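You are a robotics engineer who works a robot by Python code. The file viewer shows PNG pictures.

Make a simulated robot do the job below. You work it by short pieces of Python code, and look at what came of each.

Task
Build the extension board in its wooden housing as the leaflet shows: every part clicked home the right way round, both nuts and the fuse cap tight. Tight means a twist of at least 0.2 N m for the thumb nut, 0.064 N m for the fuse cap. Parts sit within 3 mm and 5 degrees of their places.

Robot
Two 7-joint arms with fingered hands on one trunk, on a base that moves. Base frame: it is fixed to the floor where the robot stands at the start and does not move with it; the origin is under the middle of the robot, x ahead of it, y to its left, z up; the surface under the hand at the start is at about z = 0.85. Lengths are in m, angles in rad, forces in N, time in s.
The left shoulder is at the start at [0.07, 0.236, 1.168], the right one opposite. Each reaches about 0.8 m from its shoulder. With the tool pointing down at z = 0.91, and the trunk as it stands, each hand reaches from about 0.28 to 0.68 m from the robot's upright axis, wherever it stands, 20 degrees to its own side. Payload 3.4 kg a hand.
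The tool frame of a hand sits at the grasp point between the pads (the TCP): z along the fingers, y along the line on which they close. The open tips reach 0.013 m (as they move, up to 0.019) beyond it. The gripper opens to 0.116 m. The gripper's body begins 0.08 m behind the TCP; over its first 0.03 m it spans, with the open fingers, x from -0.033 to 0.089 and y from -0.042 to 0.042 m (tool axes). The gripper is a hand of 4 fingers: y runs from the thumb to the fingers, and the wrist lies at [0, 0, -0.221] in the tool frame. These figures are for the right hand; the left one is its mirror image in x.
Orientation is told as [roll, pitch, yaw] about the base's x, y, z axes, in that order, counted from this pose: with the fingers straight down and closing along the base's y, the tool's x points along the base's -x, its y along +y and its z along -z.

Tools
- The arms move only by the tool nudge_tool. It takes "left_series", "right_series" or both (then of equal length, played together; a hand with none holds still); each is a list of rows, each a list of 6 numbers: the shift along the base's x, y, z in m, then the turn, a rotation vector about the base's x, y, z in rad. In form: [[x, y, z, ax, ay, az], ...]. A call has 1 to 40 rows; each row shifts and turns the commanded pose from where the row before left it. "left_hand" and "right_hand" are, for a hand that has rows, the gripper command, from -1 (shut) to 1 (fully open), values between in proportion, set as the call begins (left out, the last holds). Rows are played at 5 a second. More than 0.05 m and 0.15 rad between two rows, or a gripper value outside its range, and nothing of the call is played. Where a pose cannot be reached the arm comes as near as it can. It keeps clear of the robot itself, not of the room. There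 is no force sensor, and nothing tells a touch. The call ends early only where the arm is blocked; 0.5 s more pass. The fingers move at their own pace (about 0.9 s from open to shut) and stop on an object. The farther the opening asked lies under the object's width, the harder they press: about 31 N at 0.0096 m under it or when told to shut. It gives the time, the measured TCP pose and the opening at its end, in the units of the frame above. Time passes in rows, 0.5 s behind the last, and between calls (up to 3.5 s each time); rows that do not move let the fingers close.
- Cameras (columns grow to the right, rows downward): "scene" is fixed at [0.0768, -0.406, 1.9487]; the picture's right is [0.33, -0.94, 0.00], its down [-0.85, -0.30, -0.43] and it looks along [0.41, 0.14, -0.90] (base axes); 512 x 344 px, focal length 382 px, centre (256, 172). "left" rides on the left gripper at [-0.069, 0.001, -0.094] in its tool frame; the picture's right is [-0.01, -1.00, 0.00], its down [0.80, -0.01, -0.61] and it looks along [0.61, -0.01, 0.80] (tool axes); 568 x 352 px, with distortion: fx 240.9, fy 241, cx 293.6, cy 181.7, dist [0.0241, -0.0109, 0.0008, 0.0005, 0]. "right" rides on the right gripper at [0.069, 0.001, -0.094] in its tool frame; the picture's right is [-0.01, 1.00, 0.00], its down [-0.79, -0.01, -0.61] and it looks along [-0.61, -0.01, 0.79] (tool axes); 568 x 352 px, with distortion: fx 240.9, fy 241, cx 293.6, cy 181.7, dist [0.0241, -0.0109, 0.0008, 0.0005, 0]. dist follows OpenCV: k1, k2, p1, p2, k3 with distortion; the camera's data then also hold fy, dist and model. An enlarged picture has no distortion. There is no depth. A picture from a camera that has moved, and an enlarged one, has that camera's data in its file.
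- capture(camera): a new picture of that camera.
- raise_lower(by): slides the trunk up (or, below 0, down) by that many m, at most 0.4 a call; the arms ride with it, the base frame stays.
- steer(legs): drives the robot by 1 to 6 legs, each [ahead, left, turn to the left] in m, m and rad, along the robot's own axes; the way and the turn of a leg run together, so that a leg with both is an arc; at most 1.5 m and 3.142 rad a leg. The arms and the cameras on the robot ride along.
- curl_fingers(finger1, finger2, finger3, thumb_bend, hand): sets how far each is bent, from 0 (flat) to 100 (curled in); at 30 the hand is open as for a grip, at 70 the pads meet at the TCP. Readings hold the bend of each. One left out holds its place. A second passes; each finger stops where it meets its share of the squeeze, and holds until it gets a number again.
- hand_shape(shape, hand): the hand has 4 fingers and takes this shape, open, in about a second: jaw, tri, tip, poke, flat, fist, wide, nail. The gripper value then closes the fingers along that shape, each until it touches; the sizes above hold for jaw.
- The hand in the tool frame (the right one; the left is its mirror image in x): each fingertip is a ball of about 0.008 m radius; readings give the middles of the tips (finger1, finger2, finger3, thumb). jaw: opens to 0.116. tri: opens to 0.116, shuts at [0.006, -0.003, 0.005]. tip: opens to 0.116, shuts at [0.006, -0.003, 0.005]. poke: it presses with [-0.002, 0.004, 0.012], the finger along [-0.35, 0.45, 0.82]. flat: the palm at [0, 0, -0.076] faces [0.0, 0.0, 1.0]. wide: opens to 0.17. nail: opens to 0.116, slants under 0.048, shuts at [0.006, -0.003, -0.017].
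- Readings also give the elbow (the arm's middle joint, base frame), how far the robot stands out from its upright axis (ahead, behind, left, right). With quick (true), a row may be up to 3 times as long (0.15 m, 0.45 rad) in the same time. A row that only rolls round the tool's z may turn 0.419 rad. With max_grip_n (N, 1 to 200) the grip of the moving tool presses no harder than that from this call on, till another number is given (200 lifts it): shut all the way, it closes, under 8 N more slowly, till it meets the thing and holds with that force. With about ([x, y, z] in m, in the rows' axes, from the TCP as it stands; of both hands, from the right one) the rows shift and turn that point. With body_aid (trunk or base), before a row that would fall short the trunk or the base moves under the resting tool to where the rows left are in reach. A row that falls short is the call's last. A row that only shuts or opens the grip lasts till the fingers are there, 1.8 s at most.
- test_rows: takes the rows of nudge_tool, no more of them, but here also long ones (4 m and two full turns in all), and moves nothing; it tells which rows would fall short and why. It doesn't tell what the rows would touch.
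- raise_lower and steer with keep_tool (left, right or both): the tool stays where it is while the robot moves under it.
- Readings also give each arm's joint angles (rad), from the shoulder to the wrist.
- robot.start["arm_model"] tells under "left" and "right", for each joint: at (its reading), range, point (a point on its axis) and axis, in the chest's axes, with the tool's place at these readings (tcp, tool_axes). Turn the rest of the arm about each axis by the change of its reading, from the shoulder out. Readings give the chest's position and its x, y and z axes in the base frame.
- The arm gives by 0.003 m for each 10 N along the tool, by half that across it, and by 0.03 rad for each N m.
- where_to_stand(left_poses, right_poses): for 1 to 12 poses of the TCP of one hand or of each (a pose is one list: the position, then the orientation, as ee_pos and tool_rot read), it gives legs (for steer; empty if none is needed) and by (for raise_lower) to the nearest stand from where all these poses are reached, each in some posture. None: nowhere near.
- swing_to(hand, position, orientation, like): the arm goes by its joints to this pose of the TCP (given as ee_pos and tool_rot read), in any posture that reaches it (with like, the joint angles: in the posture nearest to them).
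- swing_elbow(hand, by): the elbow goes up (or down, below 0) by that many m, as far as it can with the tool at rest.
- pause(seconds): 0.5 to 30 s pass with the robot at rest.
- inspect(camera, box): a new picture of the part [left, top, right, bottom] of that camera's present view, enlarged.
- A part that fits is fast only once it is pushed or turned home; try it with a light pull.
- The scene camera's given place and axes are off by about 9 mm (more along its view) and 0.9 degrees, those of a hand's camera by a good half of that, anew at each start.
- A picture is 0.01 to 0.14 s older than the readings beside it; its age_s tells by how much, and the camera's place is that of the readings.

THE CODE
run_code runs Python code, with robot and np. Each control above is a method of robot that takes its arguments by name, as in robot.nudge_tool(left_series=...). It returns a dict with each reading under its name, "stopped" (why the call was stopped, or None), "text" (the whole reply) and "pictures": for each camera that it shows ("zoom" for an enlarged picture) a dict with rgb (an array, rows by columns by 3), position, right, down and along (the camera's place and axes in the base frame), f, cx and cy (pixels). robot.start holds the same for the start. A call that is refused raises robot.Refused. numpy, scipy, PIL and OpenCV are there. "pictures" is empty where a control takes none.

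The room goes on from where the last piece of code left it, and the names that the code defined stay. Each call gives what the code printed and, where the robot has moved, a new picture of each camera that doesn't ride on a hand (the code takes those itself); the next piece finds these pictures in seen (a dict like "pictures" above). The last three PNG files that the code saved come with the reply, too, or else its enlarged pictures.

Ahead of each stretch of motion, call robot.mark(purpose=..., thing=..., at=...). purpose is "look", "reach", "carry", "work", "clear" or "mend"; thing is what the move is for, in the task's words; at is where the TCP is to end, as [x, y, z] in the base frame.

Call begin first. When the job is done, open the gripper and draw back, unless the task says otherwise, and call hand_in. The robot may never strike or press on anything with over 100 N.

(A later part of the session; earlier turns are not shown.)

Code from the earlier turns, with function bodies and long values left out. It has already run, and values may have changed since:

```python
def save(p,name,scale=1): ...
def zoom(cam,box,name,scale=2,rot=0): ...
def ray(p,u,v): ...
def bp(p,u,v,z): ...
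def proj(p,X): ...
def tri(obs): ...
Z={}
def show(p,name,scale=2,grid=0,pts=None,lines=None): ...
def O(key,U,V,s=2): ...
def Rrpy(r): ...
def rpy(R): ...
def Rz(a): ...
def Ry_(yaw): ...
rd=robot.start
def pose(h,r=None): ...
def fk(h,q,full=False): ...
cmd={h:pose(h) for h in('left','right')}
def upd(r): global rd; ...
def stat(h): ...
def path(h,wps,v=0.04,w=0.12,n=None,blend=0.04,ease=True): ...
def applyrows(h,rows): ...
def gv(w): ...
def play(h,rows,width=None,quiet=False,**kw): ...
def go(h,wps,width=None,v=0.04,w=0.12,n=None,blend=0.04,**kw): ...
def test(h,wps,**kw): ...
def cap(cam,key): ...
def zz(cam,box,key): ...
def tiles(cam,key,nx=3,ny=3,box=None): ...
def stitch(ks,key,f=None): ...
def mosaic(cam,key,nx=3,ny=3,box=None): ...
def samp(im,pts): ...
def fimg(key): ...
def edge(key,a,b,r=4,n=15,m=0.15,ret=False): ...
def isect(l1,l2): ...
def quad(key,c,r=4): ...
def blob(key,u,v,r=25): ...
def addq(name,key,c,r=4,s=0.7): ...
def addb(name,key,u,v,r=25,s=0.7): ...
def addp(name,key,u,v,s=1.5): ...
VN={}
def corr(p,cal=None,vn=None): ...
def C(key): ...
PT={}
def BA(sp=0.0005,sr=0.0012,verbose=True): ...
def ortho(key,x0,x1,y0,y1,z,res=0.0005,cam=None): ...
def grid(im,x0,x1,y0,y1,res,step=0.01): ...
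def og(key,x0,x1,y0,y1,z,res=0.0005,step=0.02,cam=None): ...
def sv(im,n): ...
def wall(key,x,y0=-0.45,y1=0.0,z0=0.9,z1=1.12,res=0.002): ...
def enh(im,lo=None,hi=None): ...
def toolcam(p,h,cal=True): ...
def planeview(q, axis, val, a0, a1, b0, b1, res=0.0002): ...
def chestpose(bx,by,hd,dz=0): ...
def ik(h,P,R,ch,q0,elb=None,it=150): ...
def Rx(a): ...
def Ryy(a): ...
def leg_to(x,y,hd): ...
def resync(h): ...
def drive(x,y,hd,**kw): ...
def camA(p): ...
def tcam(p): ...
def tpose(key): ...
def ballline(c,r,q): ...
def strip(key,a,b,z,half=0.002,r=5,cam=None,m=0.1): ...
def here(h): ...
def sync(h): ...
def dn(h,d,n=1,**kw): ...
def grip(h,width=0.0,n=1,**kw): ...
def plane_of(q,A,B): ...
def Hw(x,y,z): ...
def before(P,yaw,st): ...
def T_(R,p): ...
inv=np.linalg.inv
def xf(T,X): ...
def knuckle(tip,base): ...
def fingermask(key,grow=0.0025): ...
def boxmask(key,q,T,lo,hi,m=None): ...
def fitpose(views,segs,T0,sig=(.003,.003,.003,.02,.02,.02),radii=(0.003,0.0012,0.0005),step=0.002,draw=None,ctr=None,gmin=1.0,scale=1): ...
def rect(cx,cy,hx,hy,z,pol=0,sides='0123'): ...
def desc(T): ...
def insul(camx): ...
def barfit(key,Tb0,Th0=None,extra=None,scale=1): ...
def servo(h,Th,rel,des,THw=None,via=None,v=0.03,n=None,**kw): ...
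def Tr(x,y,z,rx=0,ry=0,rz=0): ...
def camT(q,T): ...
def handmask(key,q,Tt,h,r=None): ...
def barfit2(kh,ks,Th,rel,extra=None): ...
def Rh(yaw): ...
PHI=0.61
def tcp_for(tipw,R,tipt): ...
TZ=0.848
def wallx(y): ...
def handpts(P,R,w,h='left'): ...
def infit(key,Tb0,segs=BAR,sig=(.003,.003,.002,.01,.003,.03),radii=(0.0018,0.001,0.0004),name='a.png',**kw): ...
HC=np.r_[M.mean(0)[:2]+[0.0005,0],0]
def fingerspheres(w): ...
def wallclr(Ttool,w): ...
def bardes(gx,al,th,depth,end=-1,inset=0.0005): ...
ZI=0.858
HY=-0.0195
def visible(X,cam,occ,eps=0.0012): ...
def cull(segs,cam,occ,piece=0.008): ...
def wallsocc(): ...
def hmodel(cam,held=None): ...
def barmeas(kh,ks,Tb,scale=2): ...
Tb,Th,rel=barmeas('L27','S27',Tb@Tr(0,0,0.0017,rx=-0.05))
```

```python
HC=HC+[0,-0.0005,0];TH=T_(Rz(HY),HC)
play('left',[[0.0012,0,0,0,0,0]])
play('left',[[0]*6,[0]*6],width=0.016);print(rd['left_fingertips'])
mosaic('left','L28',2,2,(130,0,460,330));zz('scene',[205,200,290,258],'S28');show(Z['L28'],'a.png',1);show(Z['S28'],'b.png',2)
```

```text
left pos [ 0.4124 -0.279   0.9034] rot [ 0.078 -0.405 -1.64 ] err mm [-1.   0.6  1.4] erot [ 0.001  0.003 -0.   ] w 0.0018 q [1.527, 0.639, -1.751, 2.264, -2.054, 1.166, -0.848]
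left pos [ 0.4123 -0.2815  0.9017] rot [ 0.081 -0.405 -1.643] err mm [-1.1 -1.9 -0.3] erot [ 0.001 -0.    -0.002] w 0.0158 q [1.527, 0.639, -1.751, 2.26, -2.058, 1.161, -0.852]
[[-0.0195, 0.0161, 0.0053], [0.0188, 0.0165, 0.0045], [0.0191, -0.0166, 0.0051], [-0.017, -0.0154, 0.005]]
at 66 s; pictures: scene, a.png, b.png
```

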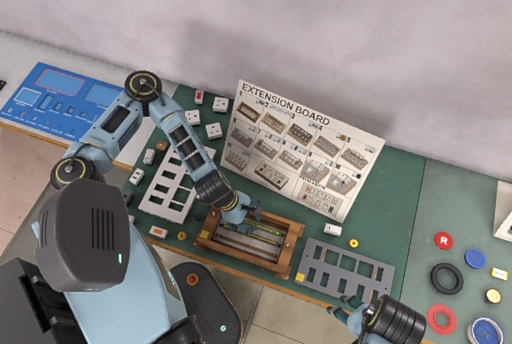

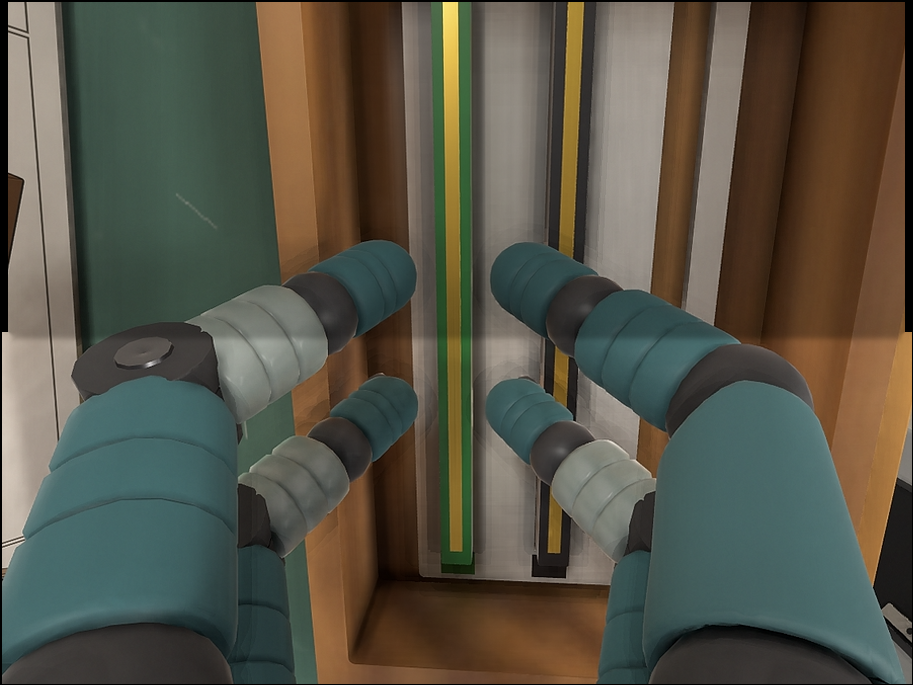

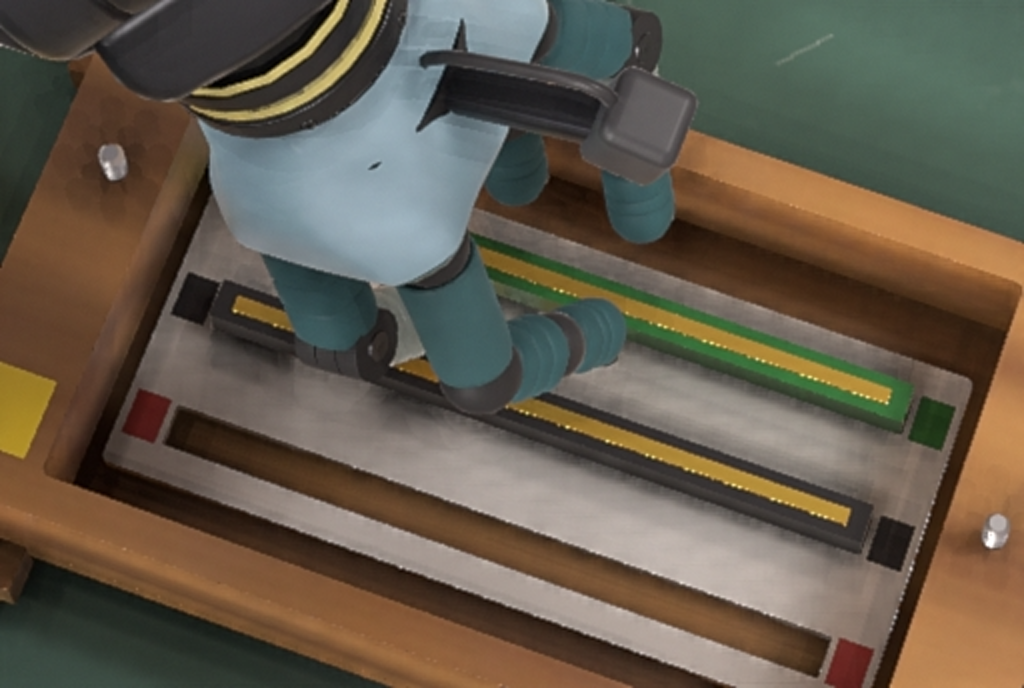

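```python
Tb,Th,rel=barmeas('L28','S28',Th@Tr(0.032,0,ZI+0.010))
for dx in(0,-0.002,-0.004):
    print(dx,[(th,round(1000*wallclr(T_(Ryy(-th)@Ry_(-np.pi/2),np.array([0.032+dx,0,ZI+0.009])+Ryy(-th)@[0,0,0.017]),-0.005),1)) for th in(0,0.05,0.1,0.15)])
```

```text
fit n=316 med=0.034mm inl=0.92 dx=[ -1.6  -2.3   3.3 -25.2   0.4  -0.8]
  fit n=257 med=0.019mm inl=0.98 dx=[ 1.2 -0.1  0.2  0.8  3.8 -0.5]
1-view [ 31.39  -4.67 870.55] rv [-26.5  -0.2  -2.6]
  fit n=428 med=0.145mm inl=0.72 dx=[-0.2 -0.3  0.3  0.2 -0.7  1.2]
  fit n=759 med=0.032mm inl=0.96 dx=[ 0.2 -0.4 -2.1 32.8 -0.5  3.7]
bar [ 31.62  -5.14 868.43] rv [ 6.4 -0.8  1.1]
ends (bottom) [[31.72, -90.06, -3.11], [31.54, 79.94, -2.03]] wall clr 3.4 tool [ 29.6  10.1 902.1]
0 [(0, np.float64(-1.8)), (0.05, np.float64(-0.0)), (0.1, np.float64(1.8)), (0.15, np.float64(3.6))]
-0.002 [(0, np.float64(0.0)), (0.05, np.float64(1.8)), (0.1, np.float64(3.6)), (0.15, np.float64(5.4))]
-0.004 [(0, np.float64(1.7)), (0.05, np.float64(3.7)), (0.1, np.float64(5.5)), (0.15, np.float64(7.3))]
at 66 s; pictures: a.png, b.png
```

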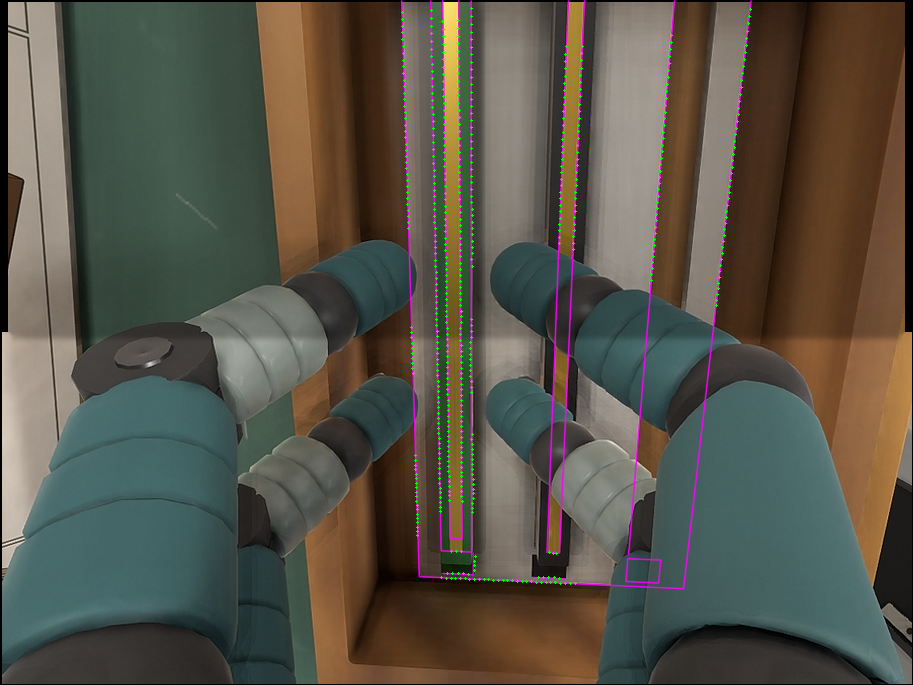

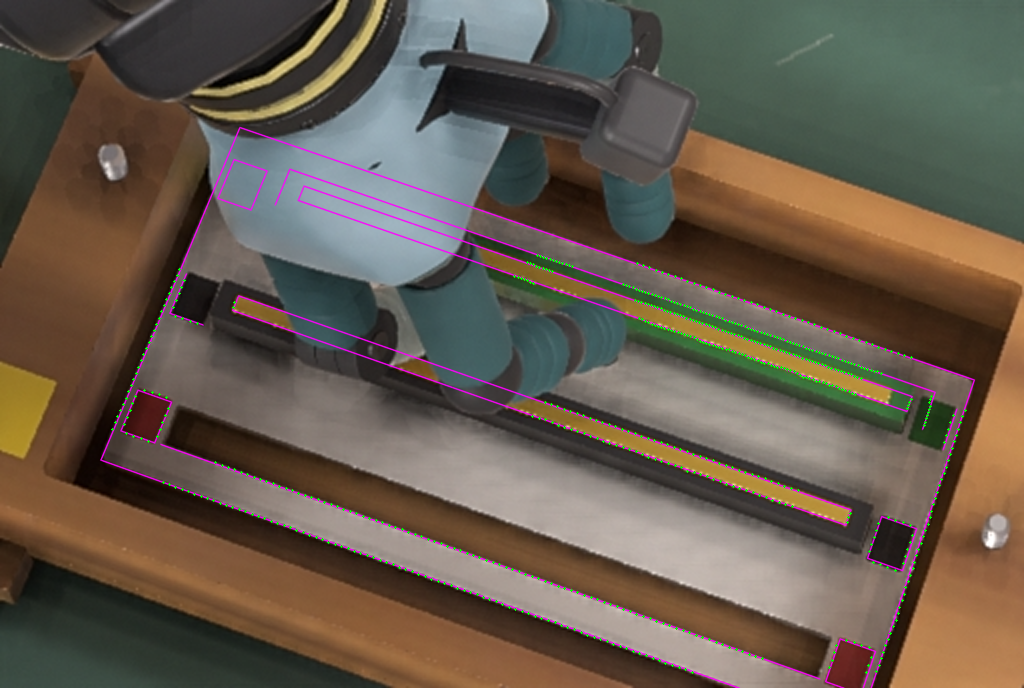

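```python
Rp=Rz(HY)@Ryy(-0.10)@Ry_(-np.pi/2);Pc=Hw(0.0318,0,ZI+0.0103)+Rp@[0,0,-0.017]
robot.mark(purpose='work',thing='press green bar home',at=list(Pc))
sync('left')
go('left',[(Pc+[0,0,0.010],Rp)],width=0.0,v=0.015,w=0.12)
mosaic('left','L29',2,2,(130,0,460,330));Tt=T_(*tpose('L29')[::-1])
def seatmeas(kh,ks,gx,dz=0.0095):
    q=tcam(Z[kh]);m=fingermask(kh);Th=inv(T_(*tpose(kh)[::-1]))@TH
    for _ in range(1): Th=fitpose([(kh,q,m)],hmodel(xf(inv(Th),q['position']),Tr(gx,0,ZI+dz)),Th,sig=(.002,.002,.001,.003,.003,.005),ctr=(0,0,ZI))
    return barmeas(kh,ks,Th@Tr(gx,0,ZI+dz))
Tb,Th,rel=seatmeas('L29',None,0.032,0.0103);print('nail point in housing',xf(inv(Th),[0,0,0.017]))
```

```text
left pos [ 0.4129 -0.2904  0.8977] rot [ 0.102 -0.001 -1.592] err mm [-0.8 -0.4  2.5] erot [-0.001 -0.002 -0.002] w 0.0002 q [1.581, 0.302, -1.731, 1.892, -1.698, 1.477, -0.942]
  fit n=178 med=0.016mm inl=1.00 dx=[ 1.6 -0.   0.3 -0.   2.6  1.4]
  fit n=129 med=0.020mm inl=1.00 dx=[-0.4  0.6  0.2 -8.4 -0.1 -1.2]
  fit n=187 med=0.018mm inl=0.95 dx=[ 1.6 -0.   0.3 -0.3  2.6  1.6]
1-view [ 31.64   0.54 868.54] rv [-8.1 -0.  -1.4]
bar [ 31.64   0.54 868.54] rv [-8.1 -0.  -1.4]
ends (bottom) [[31.52, -84.56, -1.77], [31.77, 85.44, -3.15]] wall clr 6.7 tool [ 29.8  -0.  896.7]
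nail point in housing [ 0.0316 -0.      0.8797]
at 68 s; pictures: scene, a.png
```

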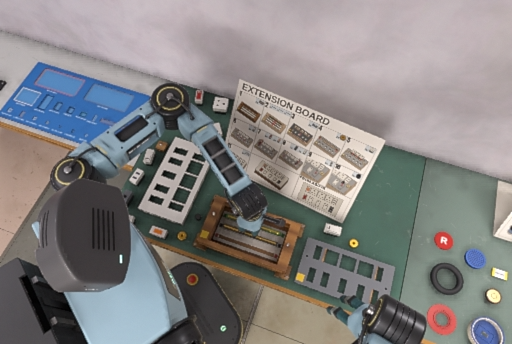

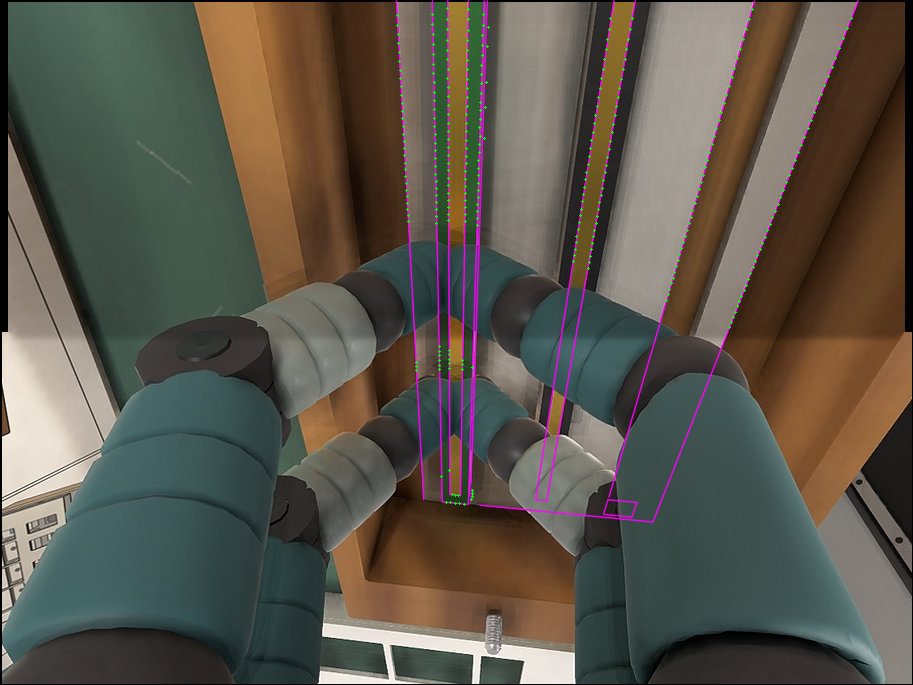

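```python
play('left',[[0.0005,0,-0.006,0,0,0],[0.0003,0,-0.006,0,0,0],[0,0,-0.006,0,0,0],[0,0,-0.005,0,0,0]]);print(rd['left_fingertips'])
mosaic('left','L30',2,2,(130,0,460,330));zz('scene',[205,200,290,258],'S30');Tb,Th,rel=seatmeas('L30','S30',0.032)
```

```text
left pos [ 0.4132 -0.2918  0.8807] rot [ 0.108  0.    -1.596] err mm [-1.3 -1.8  8.5] erot [-0.    -0.008 -0.006] w 0.0002 q [1.566, 0.286, -1.772, 1.866, -1.726, 1.442, -0.944]
[[-0.0192, 0.0063, 0.0052], [0.0189, 0.0039, 0.0043], [0.0189, -0.0055, 0.0045], [-0.019, -0.0027, 0.0036]]
  fit n=173 med=0.017mm inl=1.00 dx=[ 1.1  1.1  0.6  1.3  2.9 -0.5]
  fit n=152 med=0.025mm inl=1.00 dx=[-0.1  0.4 -0.1 -6.7 -0.2 -0.5]
  fit n=176 med=0.018mm inl=0.98 dx=[ 1.1  1.1  0.6  1.2  2.8 -0.3]
1-view [ 31.95   0.42 867.37] rv [-6.6 -0.1 -0.6]
  fit n=414 med=0.143mm inl=0.68 dx=[-0.4 -0.2  0.3  0.5 -0.1  1.1]
  fit n=265 med=0.022mm inl=0.92 dx=[-0.1 -0.4  0.3 -0.4 -0.4 -0.1]
bar [ 31.89   0.03 867.68] rv [-7.  -0.6 -0.7]
ends (bottom) [[31.84, -85.06, -2.72], [31.96, 84.94, -3.91]] wall clr -3.0 tool [ 30.9  -0.6 881.4]
at 69 s; pictures: scene, a.png, b.png
```

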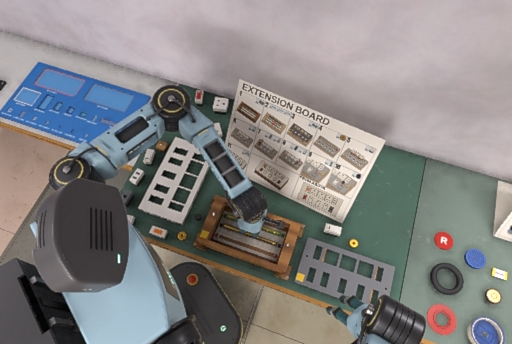

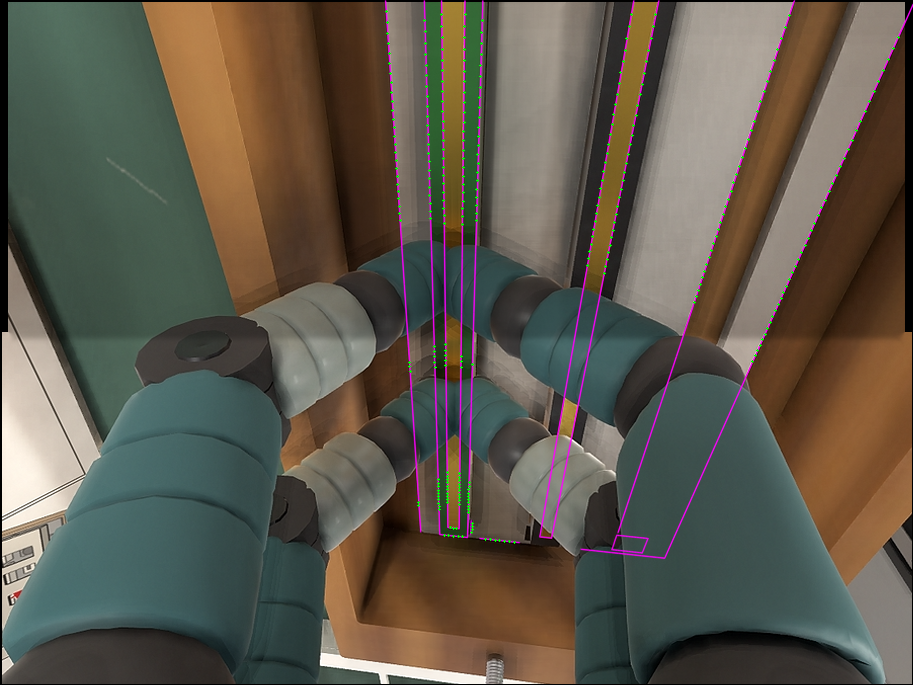

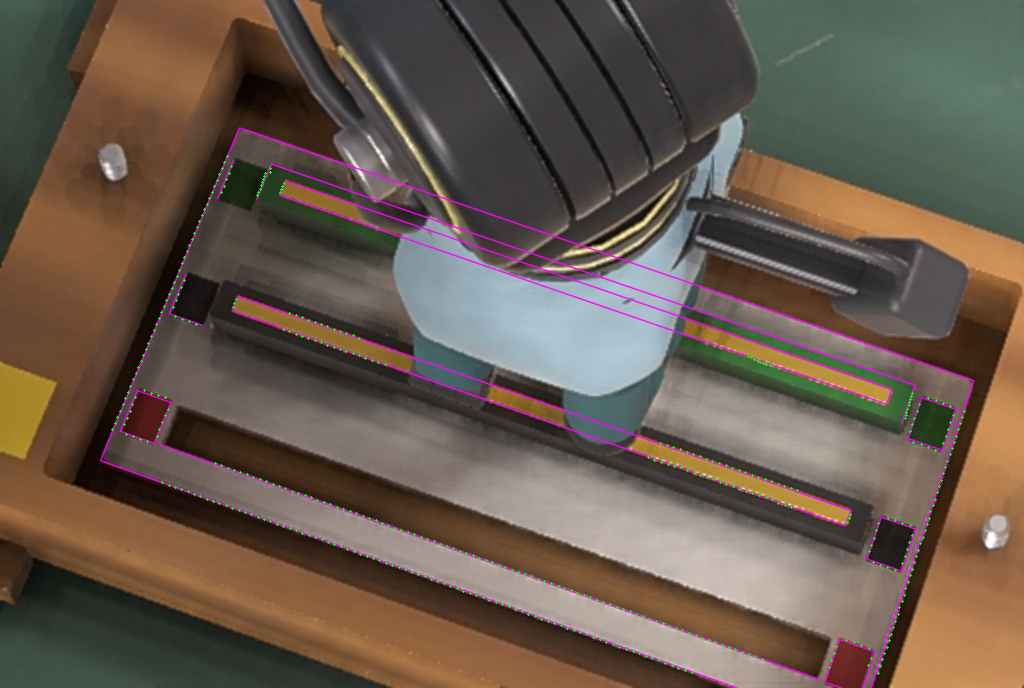

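```python
robot.mark(purpose='clear',thing='green bar',at=[0.40,-0.26,0.98])
go('left',[(cmd['left'][0]+[-0.003,0,0.035],None),([0.40,-0.26,0.98],Ry_(-np.pi/2))],v=0.035)
mosaic('left','L31',2,2,(130,0,460,330));zz('scene',[205,200,290,258],'S31')
Tb,Th,rel=seatmeas('L31','S31',0.032)
SEATED=[0.032];Tb,Th,rel=seatmeas('L31','S31',0.0);SEATED=[0.0,0.032]
print('red bar',[bp(C('mL1'),u,v,0.8613) for u,v in[(1529,607),(1553,731)]],bp(C('mL3'),1633,689,0.8613))
```

```text
left pos [ 0.3998 -0.2618  0.9801] rot [ 0.006  0.001 -1.575] err mm [-0.2 -1.8  0.1] erot [ 0.001 -0.006 -0.004] w 0.0002 q [1.684, 0.422, -1.567, 2.012, -1.464, 1.573, -0.935]
  fit n=254 med=0.022mm inl=1.00 dx=[ 0.  -0.  -0.7 -0.7 -1.5  1.5]
  fit n=167 med=0.048mm inl=0.97 dx=[-0.5  0.   5.4 -4.8  0.2 -0.9]
  fit n=254 med=0.022mm inl=1.00 dx=[ 0.  -0.  -0.7 -0.7 -1.5  1.5]
1-view [ 31.46   0.05 872.93] rv [-4.8  0.2 -0.9]
  fit n=546 med=0.133mm inl=0.74 dx=[-0.7 -0.2  0.4  0.5 -0.9  1.9]
  fit n=564 med=0.075mm inl=0.93 dx=[ 0.5 -0.2 -5.8 10.6 -0.9  0.8]
bar [ 32.    -0.16 867.12] rv [ 5.8 -0.7 -0.1]
ends (bottom) [[32.0, -85.09, -4.37], [32.02, 84.91, -3.39]] wall clr 75.5 tool [ 16.8  29.1 978.9]
  fit n=248 med=0.025mm inl=1.00 dx=[ 0.   0.  -0.8  0.1 -0.4  0.8]
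  fit n=183 med=0.068mm inl=0.97 dx=[ 0.  -0.   0.9  1.3  0.4  3.2]
  fit n=248 med=0.025mm inl=1.00 dx=[ 0.   0.  -0.8  0.1 -0.4  0.8]
1-view [  0.03  -0.   868.43] rv [1.3 0.4 3.2]
  fit n=475 med=0.118mm inl=0.75 dx=[-0.7 -0.2  0.4  0.5 -1.2  1.7]
  fit n=792 med=0.069mm inl=0.83 dx=[-0.1 -0.1 -1.4  3.9 -0.3 -0.7]
bar [ -0.05  -0.08 867.03] rv [5.2 0.1 2.5]
ends (bottom) [[0.16, -85.01, -4.41], [-0.27, 84.99, -3.53]] wall clr 75.7 tool [ 16.6  29.2 978.9]
red bar [array([ 0.7978, -0.3995,  0.8613]), array([ 0.7911, -0.5675,  0.8613])] [ 0.7973 -0.4083  0.8613]
at 70 s; pictures: scene, a.png, b.png
```

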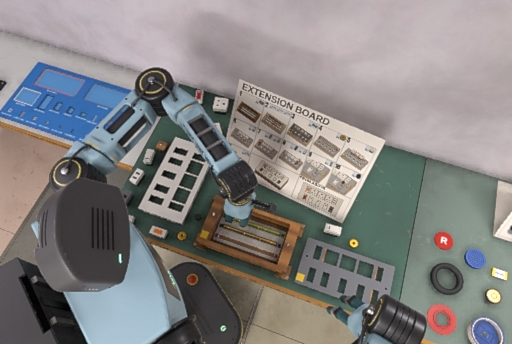

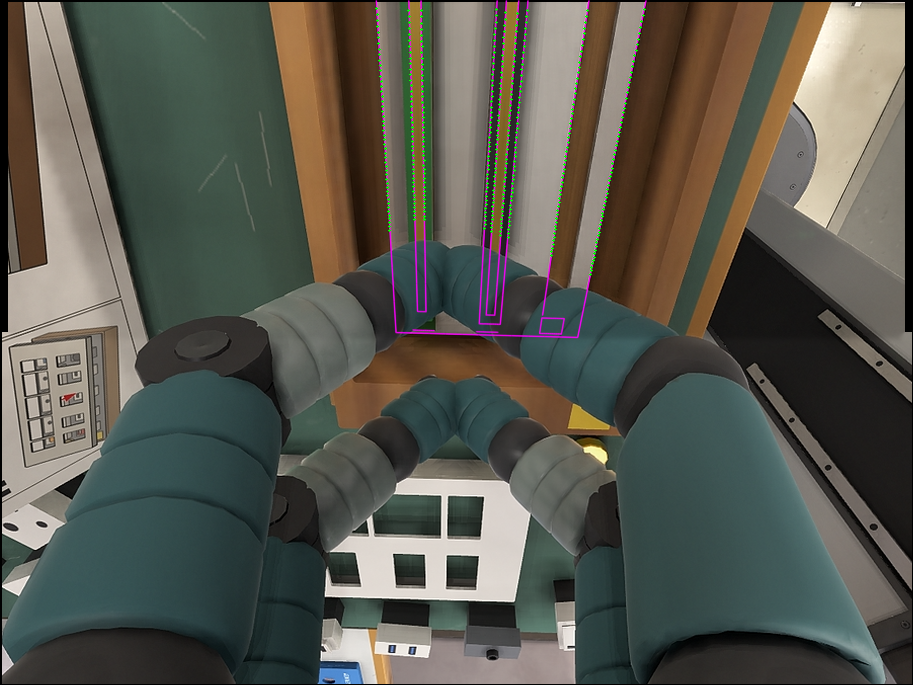

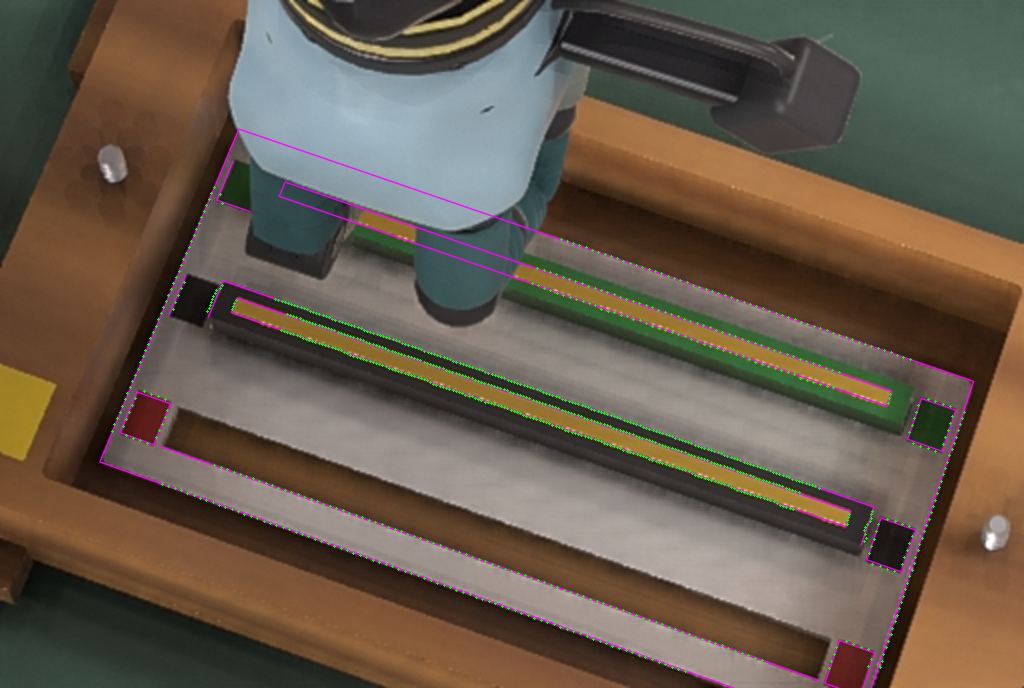

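```python
HC=HC+[-0.0004,0,0];TH=T_(Rz(HY),HC)
robot.mark(purpose='reach',thing='red bar',at=[0.75,-0.52,0.90])
r=drive(0.09,-0.45,0.4);print(r['text'][-120:])
mosaic('right','mR32');show(C('mR32'),'a.png',1,pts=list(PT.values()))
```

```text
base [0.0886, -0.448, 0.41] chest [0.0955, -0.4474, 1.1689] t 74.1
left pos [ 0.4131 -0.2897  0.9801] rot [ 0.005  0.003 -0.546] err mm [0. 0. 0.] erot [0. 0. 0.] w 0.0002 q [1.682, 0.421, -1.567, 2.012, -1.463, 1.574, -0.935]
  elbow [0.2629, -0.019, 1.1975]
right pos [ 0.5905 -0.6357  1.1111] rot [0.002 0.004 0.409] err mm [0. 0. 0.] erot [0. 0. 0.] w 0.1162 q [0.045, 2.115, 0.19, 1.934, -0.979, 1.58, 1.976]
  elbow [0.3627, -0.8368, 1.3148]
on: [0.0955, -0.4474, 1.1689]
chest axes: [[0.9175, 0.3977, -0.0032], [-0.3977, 0.9175, 0.0023], [0.0039, -0.0008, 1.0]]
at 74 s; pictures: scene, a.png
```

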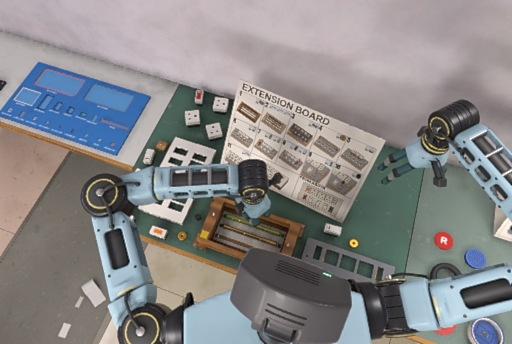

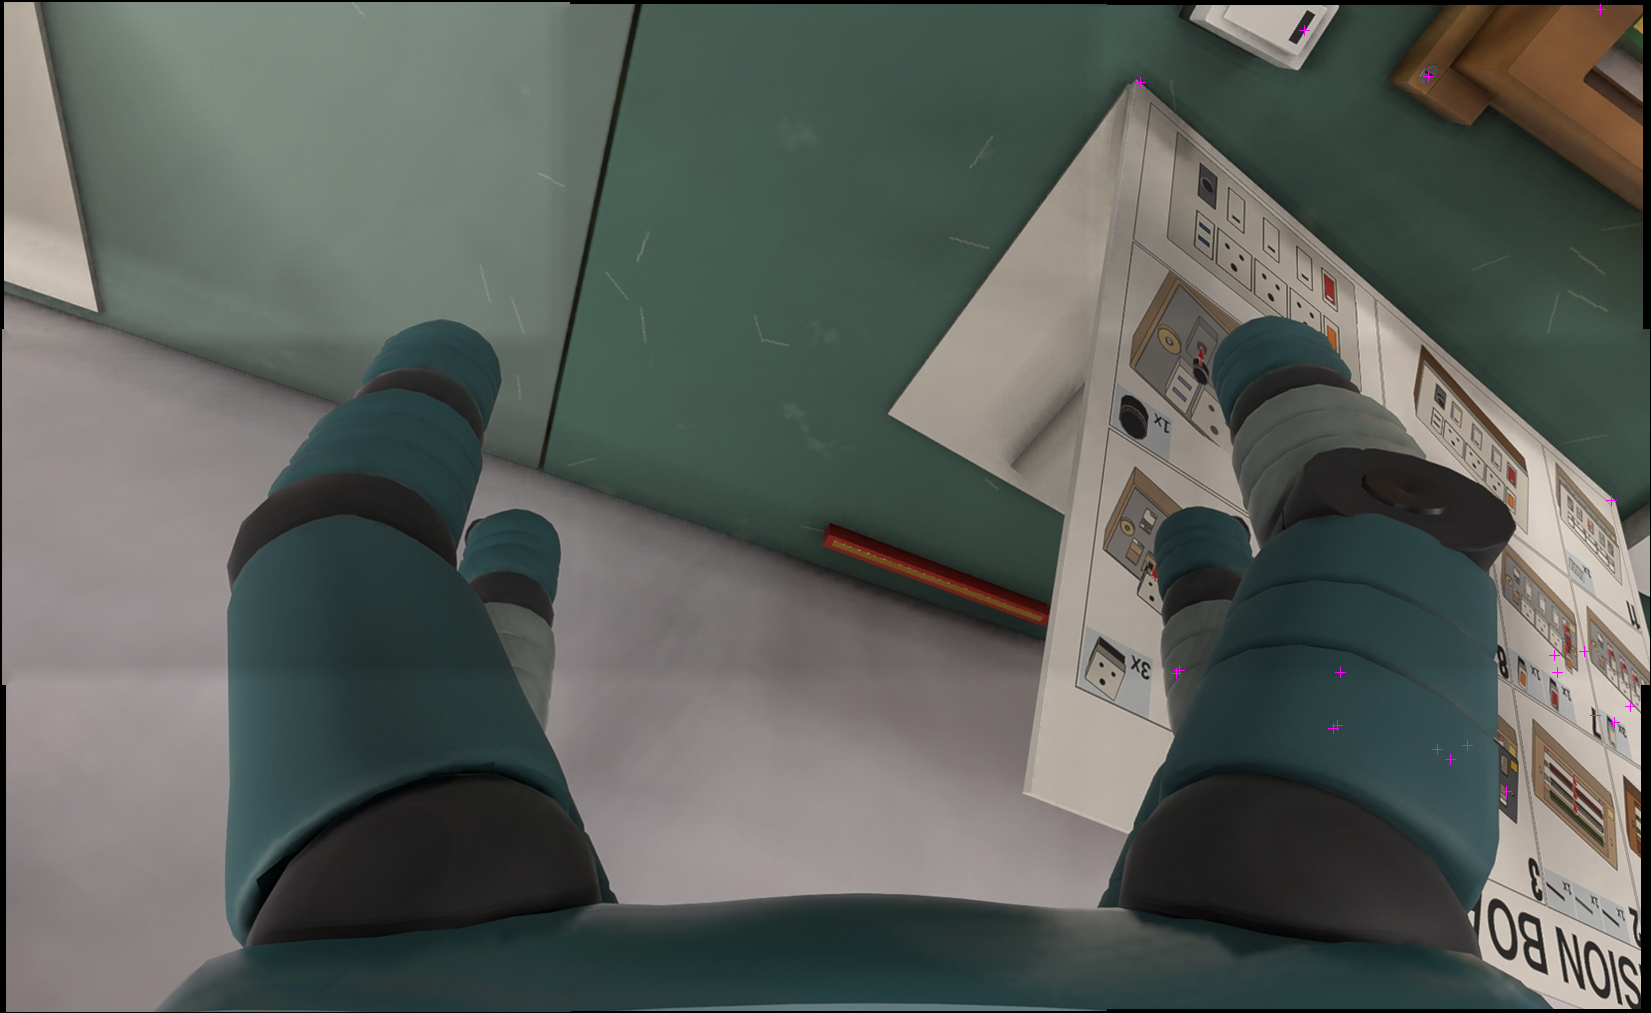

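```python
addb('swC','mR32',1301,27,25);addp('scrBR','mR32',1428,74);addp('leafBR','mR32',1138,80,2);addp('footr','mR32',888,413,1);addp('footr','mL3',1548,841,1);addp('leafTR','mR32',1028,793,1.5);addp('leafTR','mS1',1437,350,1.5)
addp('rs','mR32',833,543,1.5);addp('rs','mL1',1553,731,1.5)
BA(verbose=False);print(PT['rs'],PT['footr'],PT['leafTR'],bp(C('mR32'),1043,619,0.8613),bp(C('mR32'),1013,467,0.851))
def pad(a,b):
    n=max(len(a),len(b));return a+[[0.]*6]*(n-len(a)),b+[[0.]*6]*(n-len(b))
def play2(rl,rr,wl=None,wr=None,**kw):
    rl,rr=pad(rl,rr);a=dict(left_series=rl,right_series=rr)
    if wl is not None:a['left_hand']=gv(wl)
    if wr is not None:a['right_hand']=gv(wr)
    r=upd(robot.nudge_tool(**a,**kw));applyrows('left',rl);applyrows('right',rr);stat('left');stat('right')
    t=r['text']
    if 'short' in t or 'block' in t: print([l for l in t.split('\n') if 'short' in l or 'block' in l])
    return r
sync('left');sync('right')
Rr=Rz(-0.03)@Rx(PHI)@Ry_(-np.pi/2)
W3=tcp_for([0.807,-0.54,0.885],Rr,[-0.019,0.066,0.005]);print(W3)
wr=[([0.64,-0.70,1.06],None,[0,0,1.6]),([0.69,-0.71,1.02],None,[0,0,2.0]),([0.73,-0.67,0.98],Rx(0.3)@Ry_(-np.pi/2-0.05)),([0.738,-0.56,0.93],Rr),(W3,None)]
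rr=path('right',wr,w=0.145,blend=0.05);print(len(rr),np.abs(np.linalg.norm(np.array(rr)[:,3:],axis=1)).max())
rl=path('left',[([0.33,-0.01,1.03],Ry_(0.4))],v=0.03)
rl,rr=pad(rl,rr);print(robot.test_rows(left_series=rl,right_series=rr)['text'])
```

```text
scene [ 7.  -7.2  6.6  3.   3.8  9.2] +- [2.7 2.4 2.3 2.1 2.3 1.7]
left [  1.2  -0.4   3.5   1.1 -11.2  -3.4] +- [0.6 1.  1.5 1.4 1.3 1.6]
right [ 0.9  5.1 -0.9  1.   0.5 -3.1] +- [1.  1.5 1.5 2.6 2.1 1.8]
[ 0.7904 -0.5653  0.8621] [ 0.6968 -0.5694  0.8526] [ 0.6557 -0.5618  1.1137] [ 0.7972 -0.4037  0.8613] [ 0.7011 -0.4833  0.851 ]
[ 0.7414 -0.5253  0.9   ]
36 0.143491009631806
every row is in reach
left fingertips at the last pose, as now bent (base frame): [[0.343, 0.002, 1.026], [0.309, -0.014, 1.027], [0.313, -0.022, 1.026], [0.346, -0.006, 1.028]]
right fingertips at the last pose, as now bent (base frame): [[0.806, -0.507, 0.908], [0.805, -0.538, 0.887], [0.673, -0.534, 0.887], [0.674, -0.503, 0.908]]
at 74 s; pictures: scene
```

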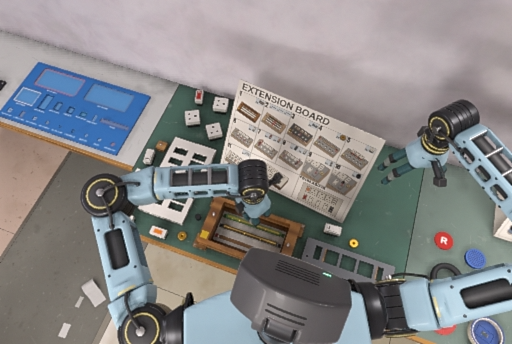

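```python
play2(rl,rr);print(rd['right_elbow'])
mosaic('right','mR33');show(C('mR33'),'a.png',1,pts=list(PT.values()))
```

```text
left pos [ 0.3281 -0.0091  1.0326] rot [ 0.001 -0.004  0.397] err mm [-1.9  0.9  2.6] erot [ 0.002 -0.003 -0.003] w 0.0002 q [1.77, 1.346, -1.503, 2.11, -1.401, 1.768, -0.799]
right pos [ 0.7414 -0.5218  0.9026] rot [-0.003  0.61  -1.604] err mm [-0.   3.5  2.6] erot [ 0.     0.002 -0.001] w 0.1162 q [-1.166, 2.171, 0.646, 1.311, -0.471, 0.857, -2.972]
[0.4863, -0.7683, 1.2153]
at 83 s; pictures: scene, a.png
```

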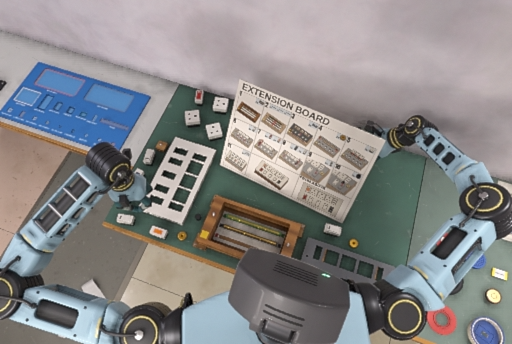

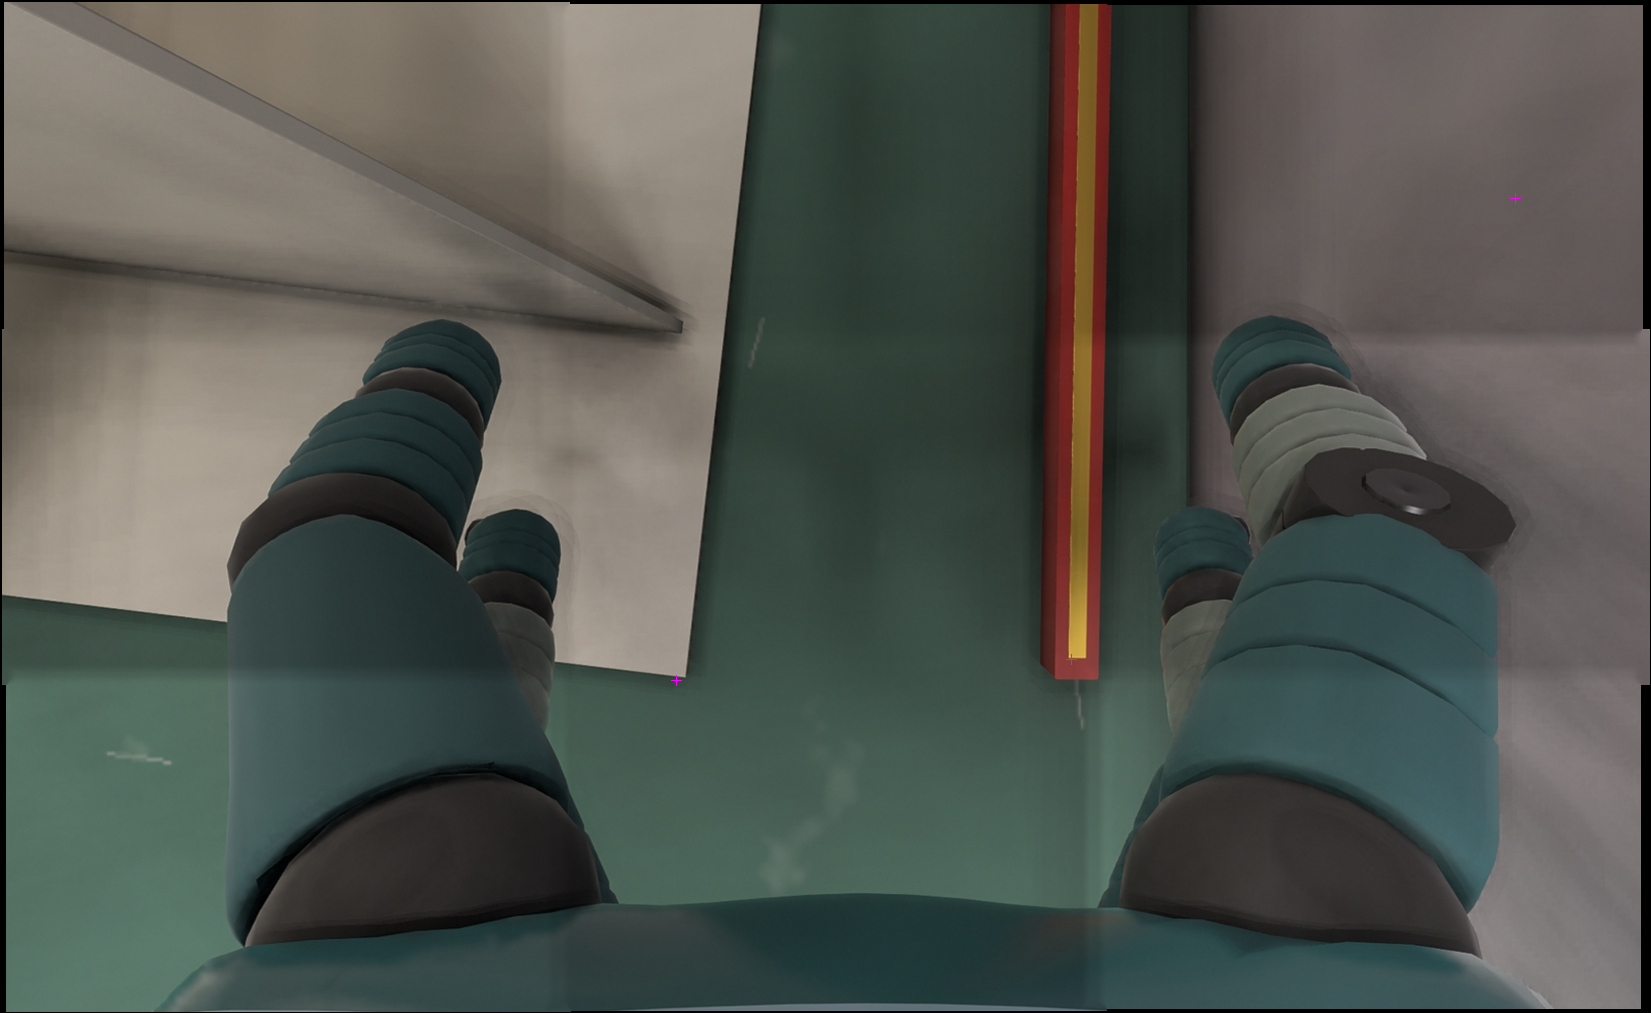

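```python
addp('footr','mR33',686,677,1);addp('rs','mR33',1077,658,1);addp('propr','mR33',682,333,1.5);addp('propr','mR32',1013,467,1.5)
BA(verbose=False)
q=C('mR33');Pn,Rn=tpose('mR33');print(Pn,rpy(Rn),VN['mR33'],PT['rs'],PT['footr'],PT['propr'])
print('wall',[bp(q,*p,TZ) for p in edge('mR33',(1190,10),(1188,500),4)])
a=bp(q,1077,658,0.8615);b=bp(q,1089,5,0.8615);d=(b-a)/np.linalg.norm(b-a);br=np.arctan2(-d[0],d[1]);cr=a+0.08*d;print(cr,br)
Tt=T_(Rn,Pn);Tb=infit('mR33',inv(Tt)@T_(Rz(br),cr),segs=rect(0,0,0.002,0.080,0.0002,1)+rect(0,0,0.005,0.085,0,0,'01'),sig=(.003,.003,.002,.003,.003,.03));print(desc(Tt@Tb))
print('tips',xf(Tt,rd['right_fingertips']),'in bar frame',xf(inv(Tb),rd['right_fingertips']))
cmd['right']=(Pn,Rn)
test('right',[(Pn+[0.002,-0.002,-0.025],None),(Pn+[-0.026,-0.002,-0.025],None),(Pn+[-0.02,0,0],None),(Pn+[0.03,0.015,-0.005],Rz(-0.2)@Rn),(Pn+[0.03,0.015,-0.025],None),([0.73,-0.68,0.98],None)])
```

```text
scene [ 7.5 -7.7  4.9  2.7  3.7  8.5] +- [2.6 2.3 1.9 2.  2.2 1.2]
left [  1.   -0.4   3.1   1.1 -10.9  -4.1] +- [0.5 0.8 1.2 1.4 1.2 1.1]
right [ 0.1  5.4 -1.4  0.8  0.4 -3.7] +- [0.7 1.  1.4 2.5 1.8 1.5]
[ 0.7424 -0.5243  0.9029] [ 0.0003  0.6084 -1.6021] [-0.0002 -0.      0.0002 -0.      0.0002 -0.    ] [ 0.7911 -0.5658  0.862 ] [ 0.6979 -0.5696  0.8521] [ 0.701  -0.4859  0.8528]
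wall [array([ 0.8256, -0.4124,  0.848 ]), array([ 0.8233, -0.5306,  0.848 ])]
[ 0.7945 -0.486   0.8615] -0.04130350640131794
  fit n=244 med=0.030mm inl=1.00 dx=[-1.3  1.   3.5  0.4 -0.3  0.3]
[ 793.28 -484.95  864.98] rv [  0.4  -0.3 -41.1]
tips [[ 0.8087 -0.508   0.9098]
 [ 0.8088 -0.539   0.8877]
 [ 0.6756 -0.5349  0.8889]
 [ 0.677  -0.5037  0.9103]] in bar frame [[ 0.0163 -0.0224  0.0448]
 [ 0.0177 -0.0533  0.0228]
 [-0.1156 -0.0547  0.024 ]
 [-0.1153 -0.0235  0.0454]]
right hand would fall short: row 1 (row 1: joint 1, 7 at its end (1 is at the shoulder); short by 0.006 m and 0.0 rad; another posture of the arm reaches the last pose; with body_aid the robot looks for a place from which the rows are in reach)
right fingertips at the last pose, as now bent (base frame): [[0.796, -0.676, 0.985], [0.788, -0.706, 0.964], [0.66, -0.676, 0.964], [0.667, -0.646, 0.986]]
at 83 s; pictures: scene, a.png
```

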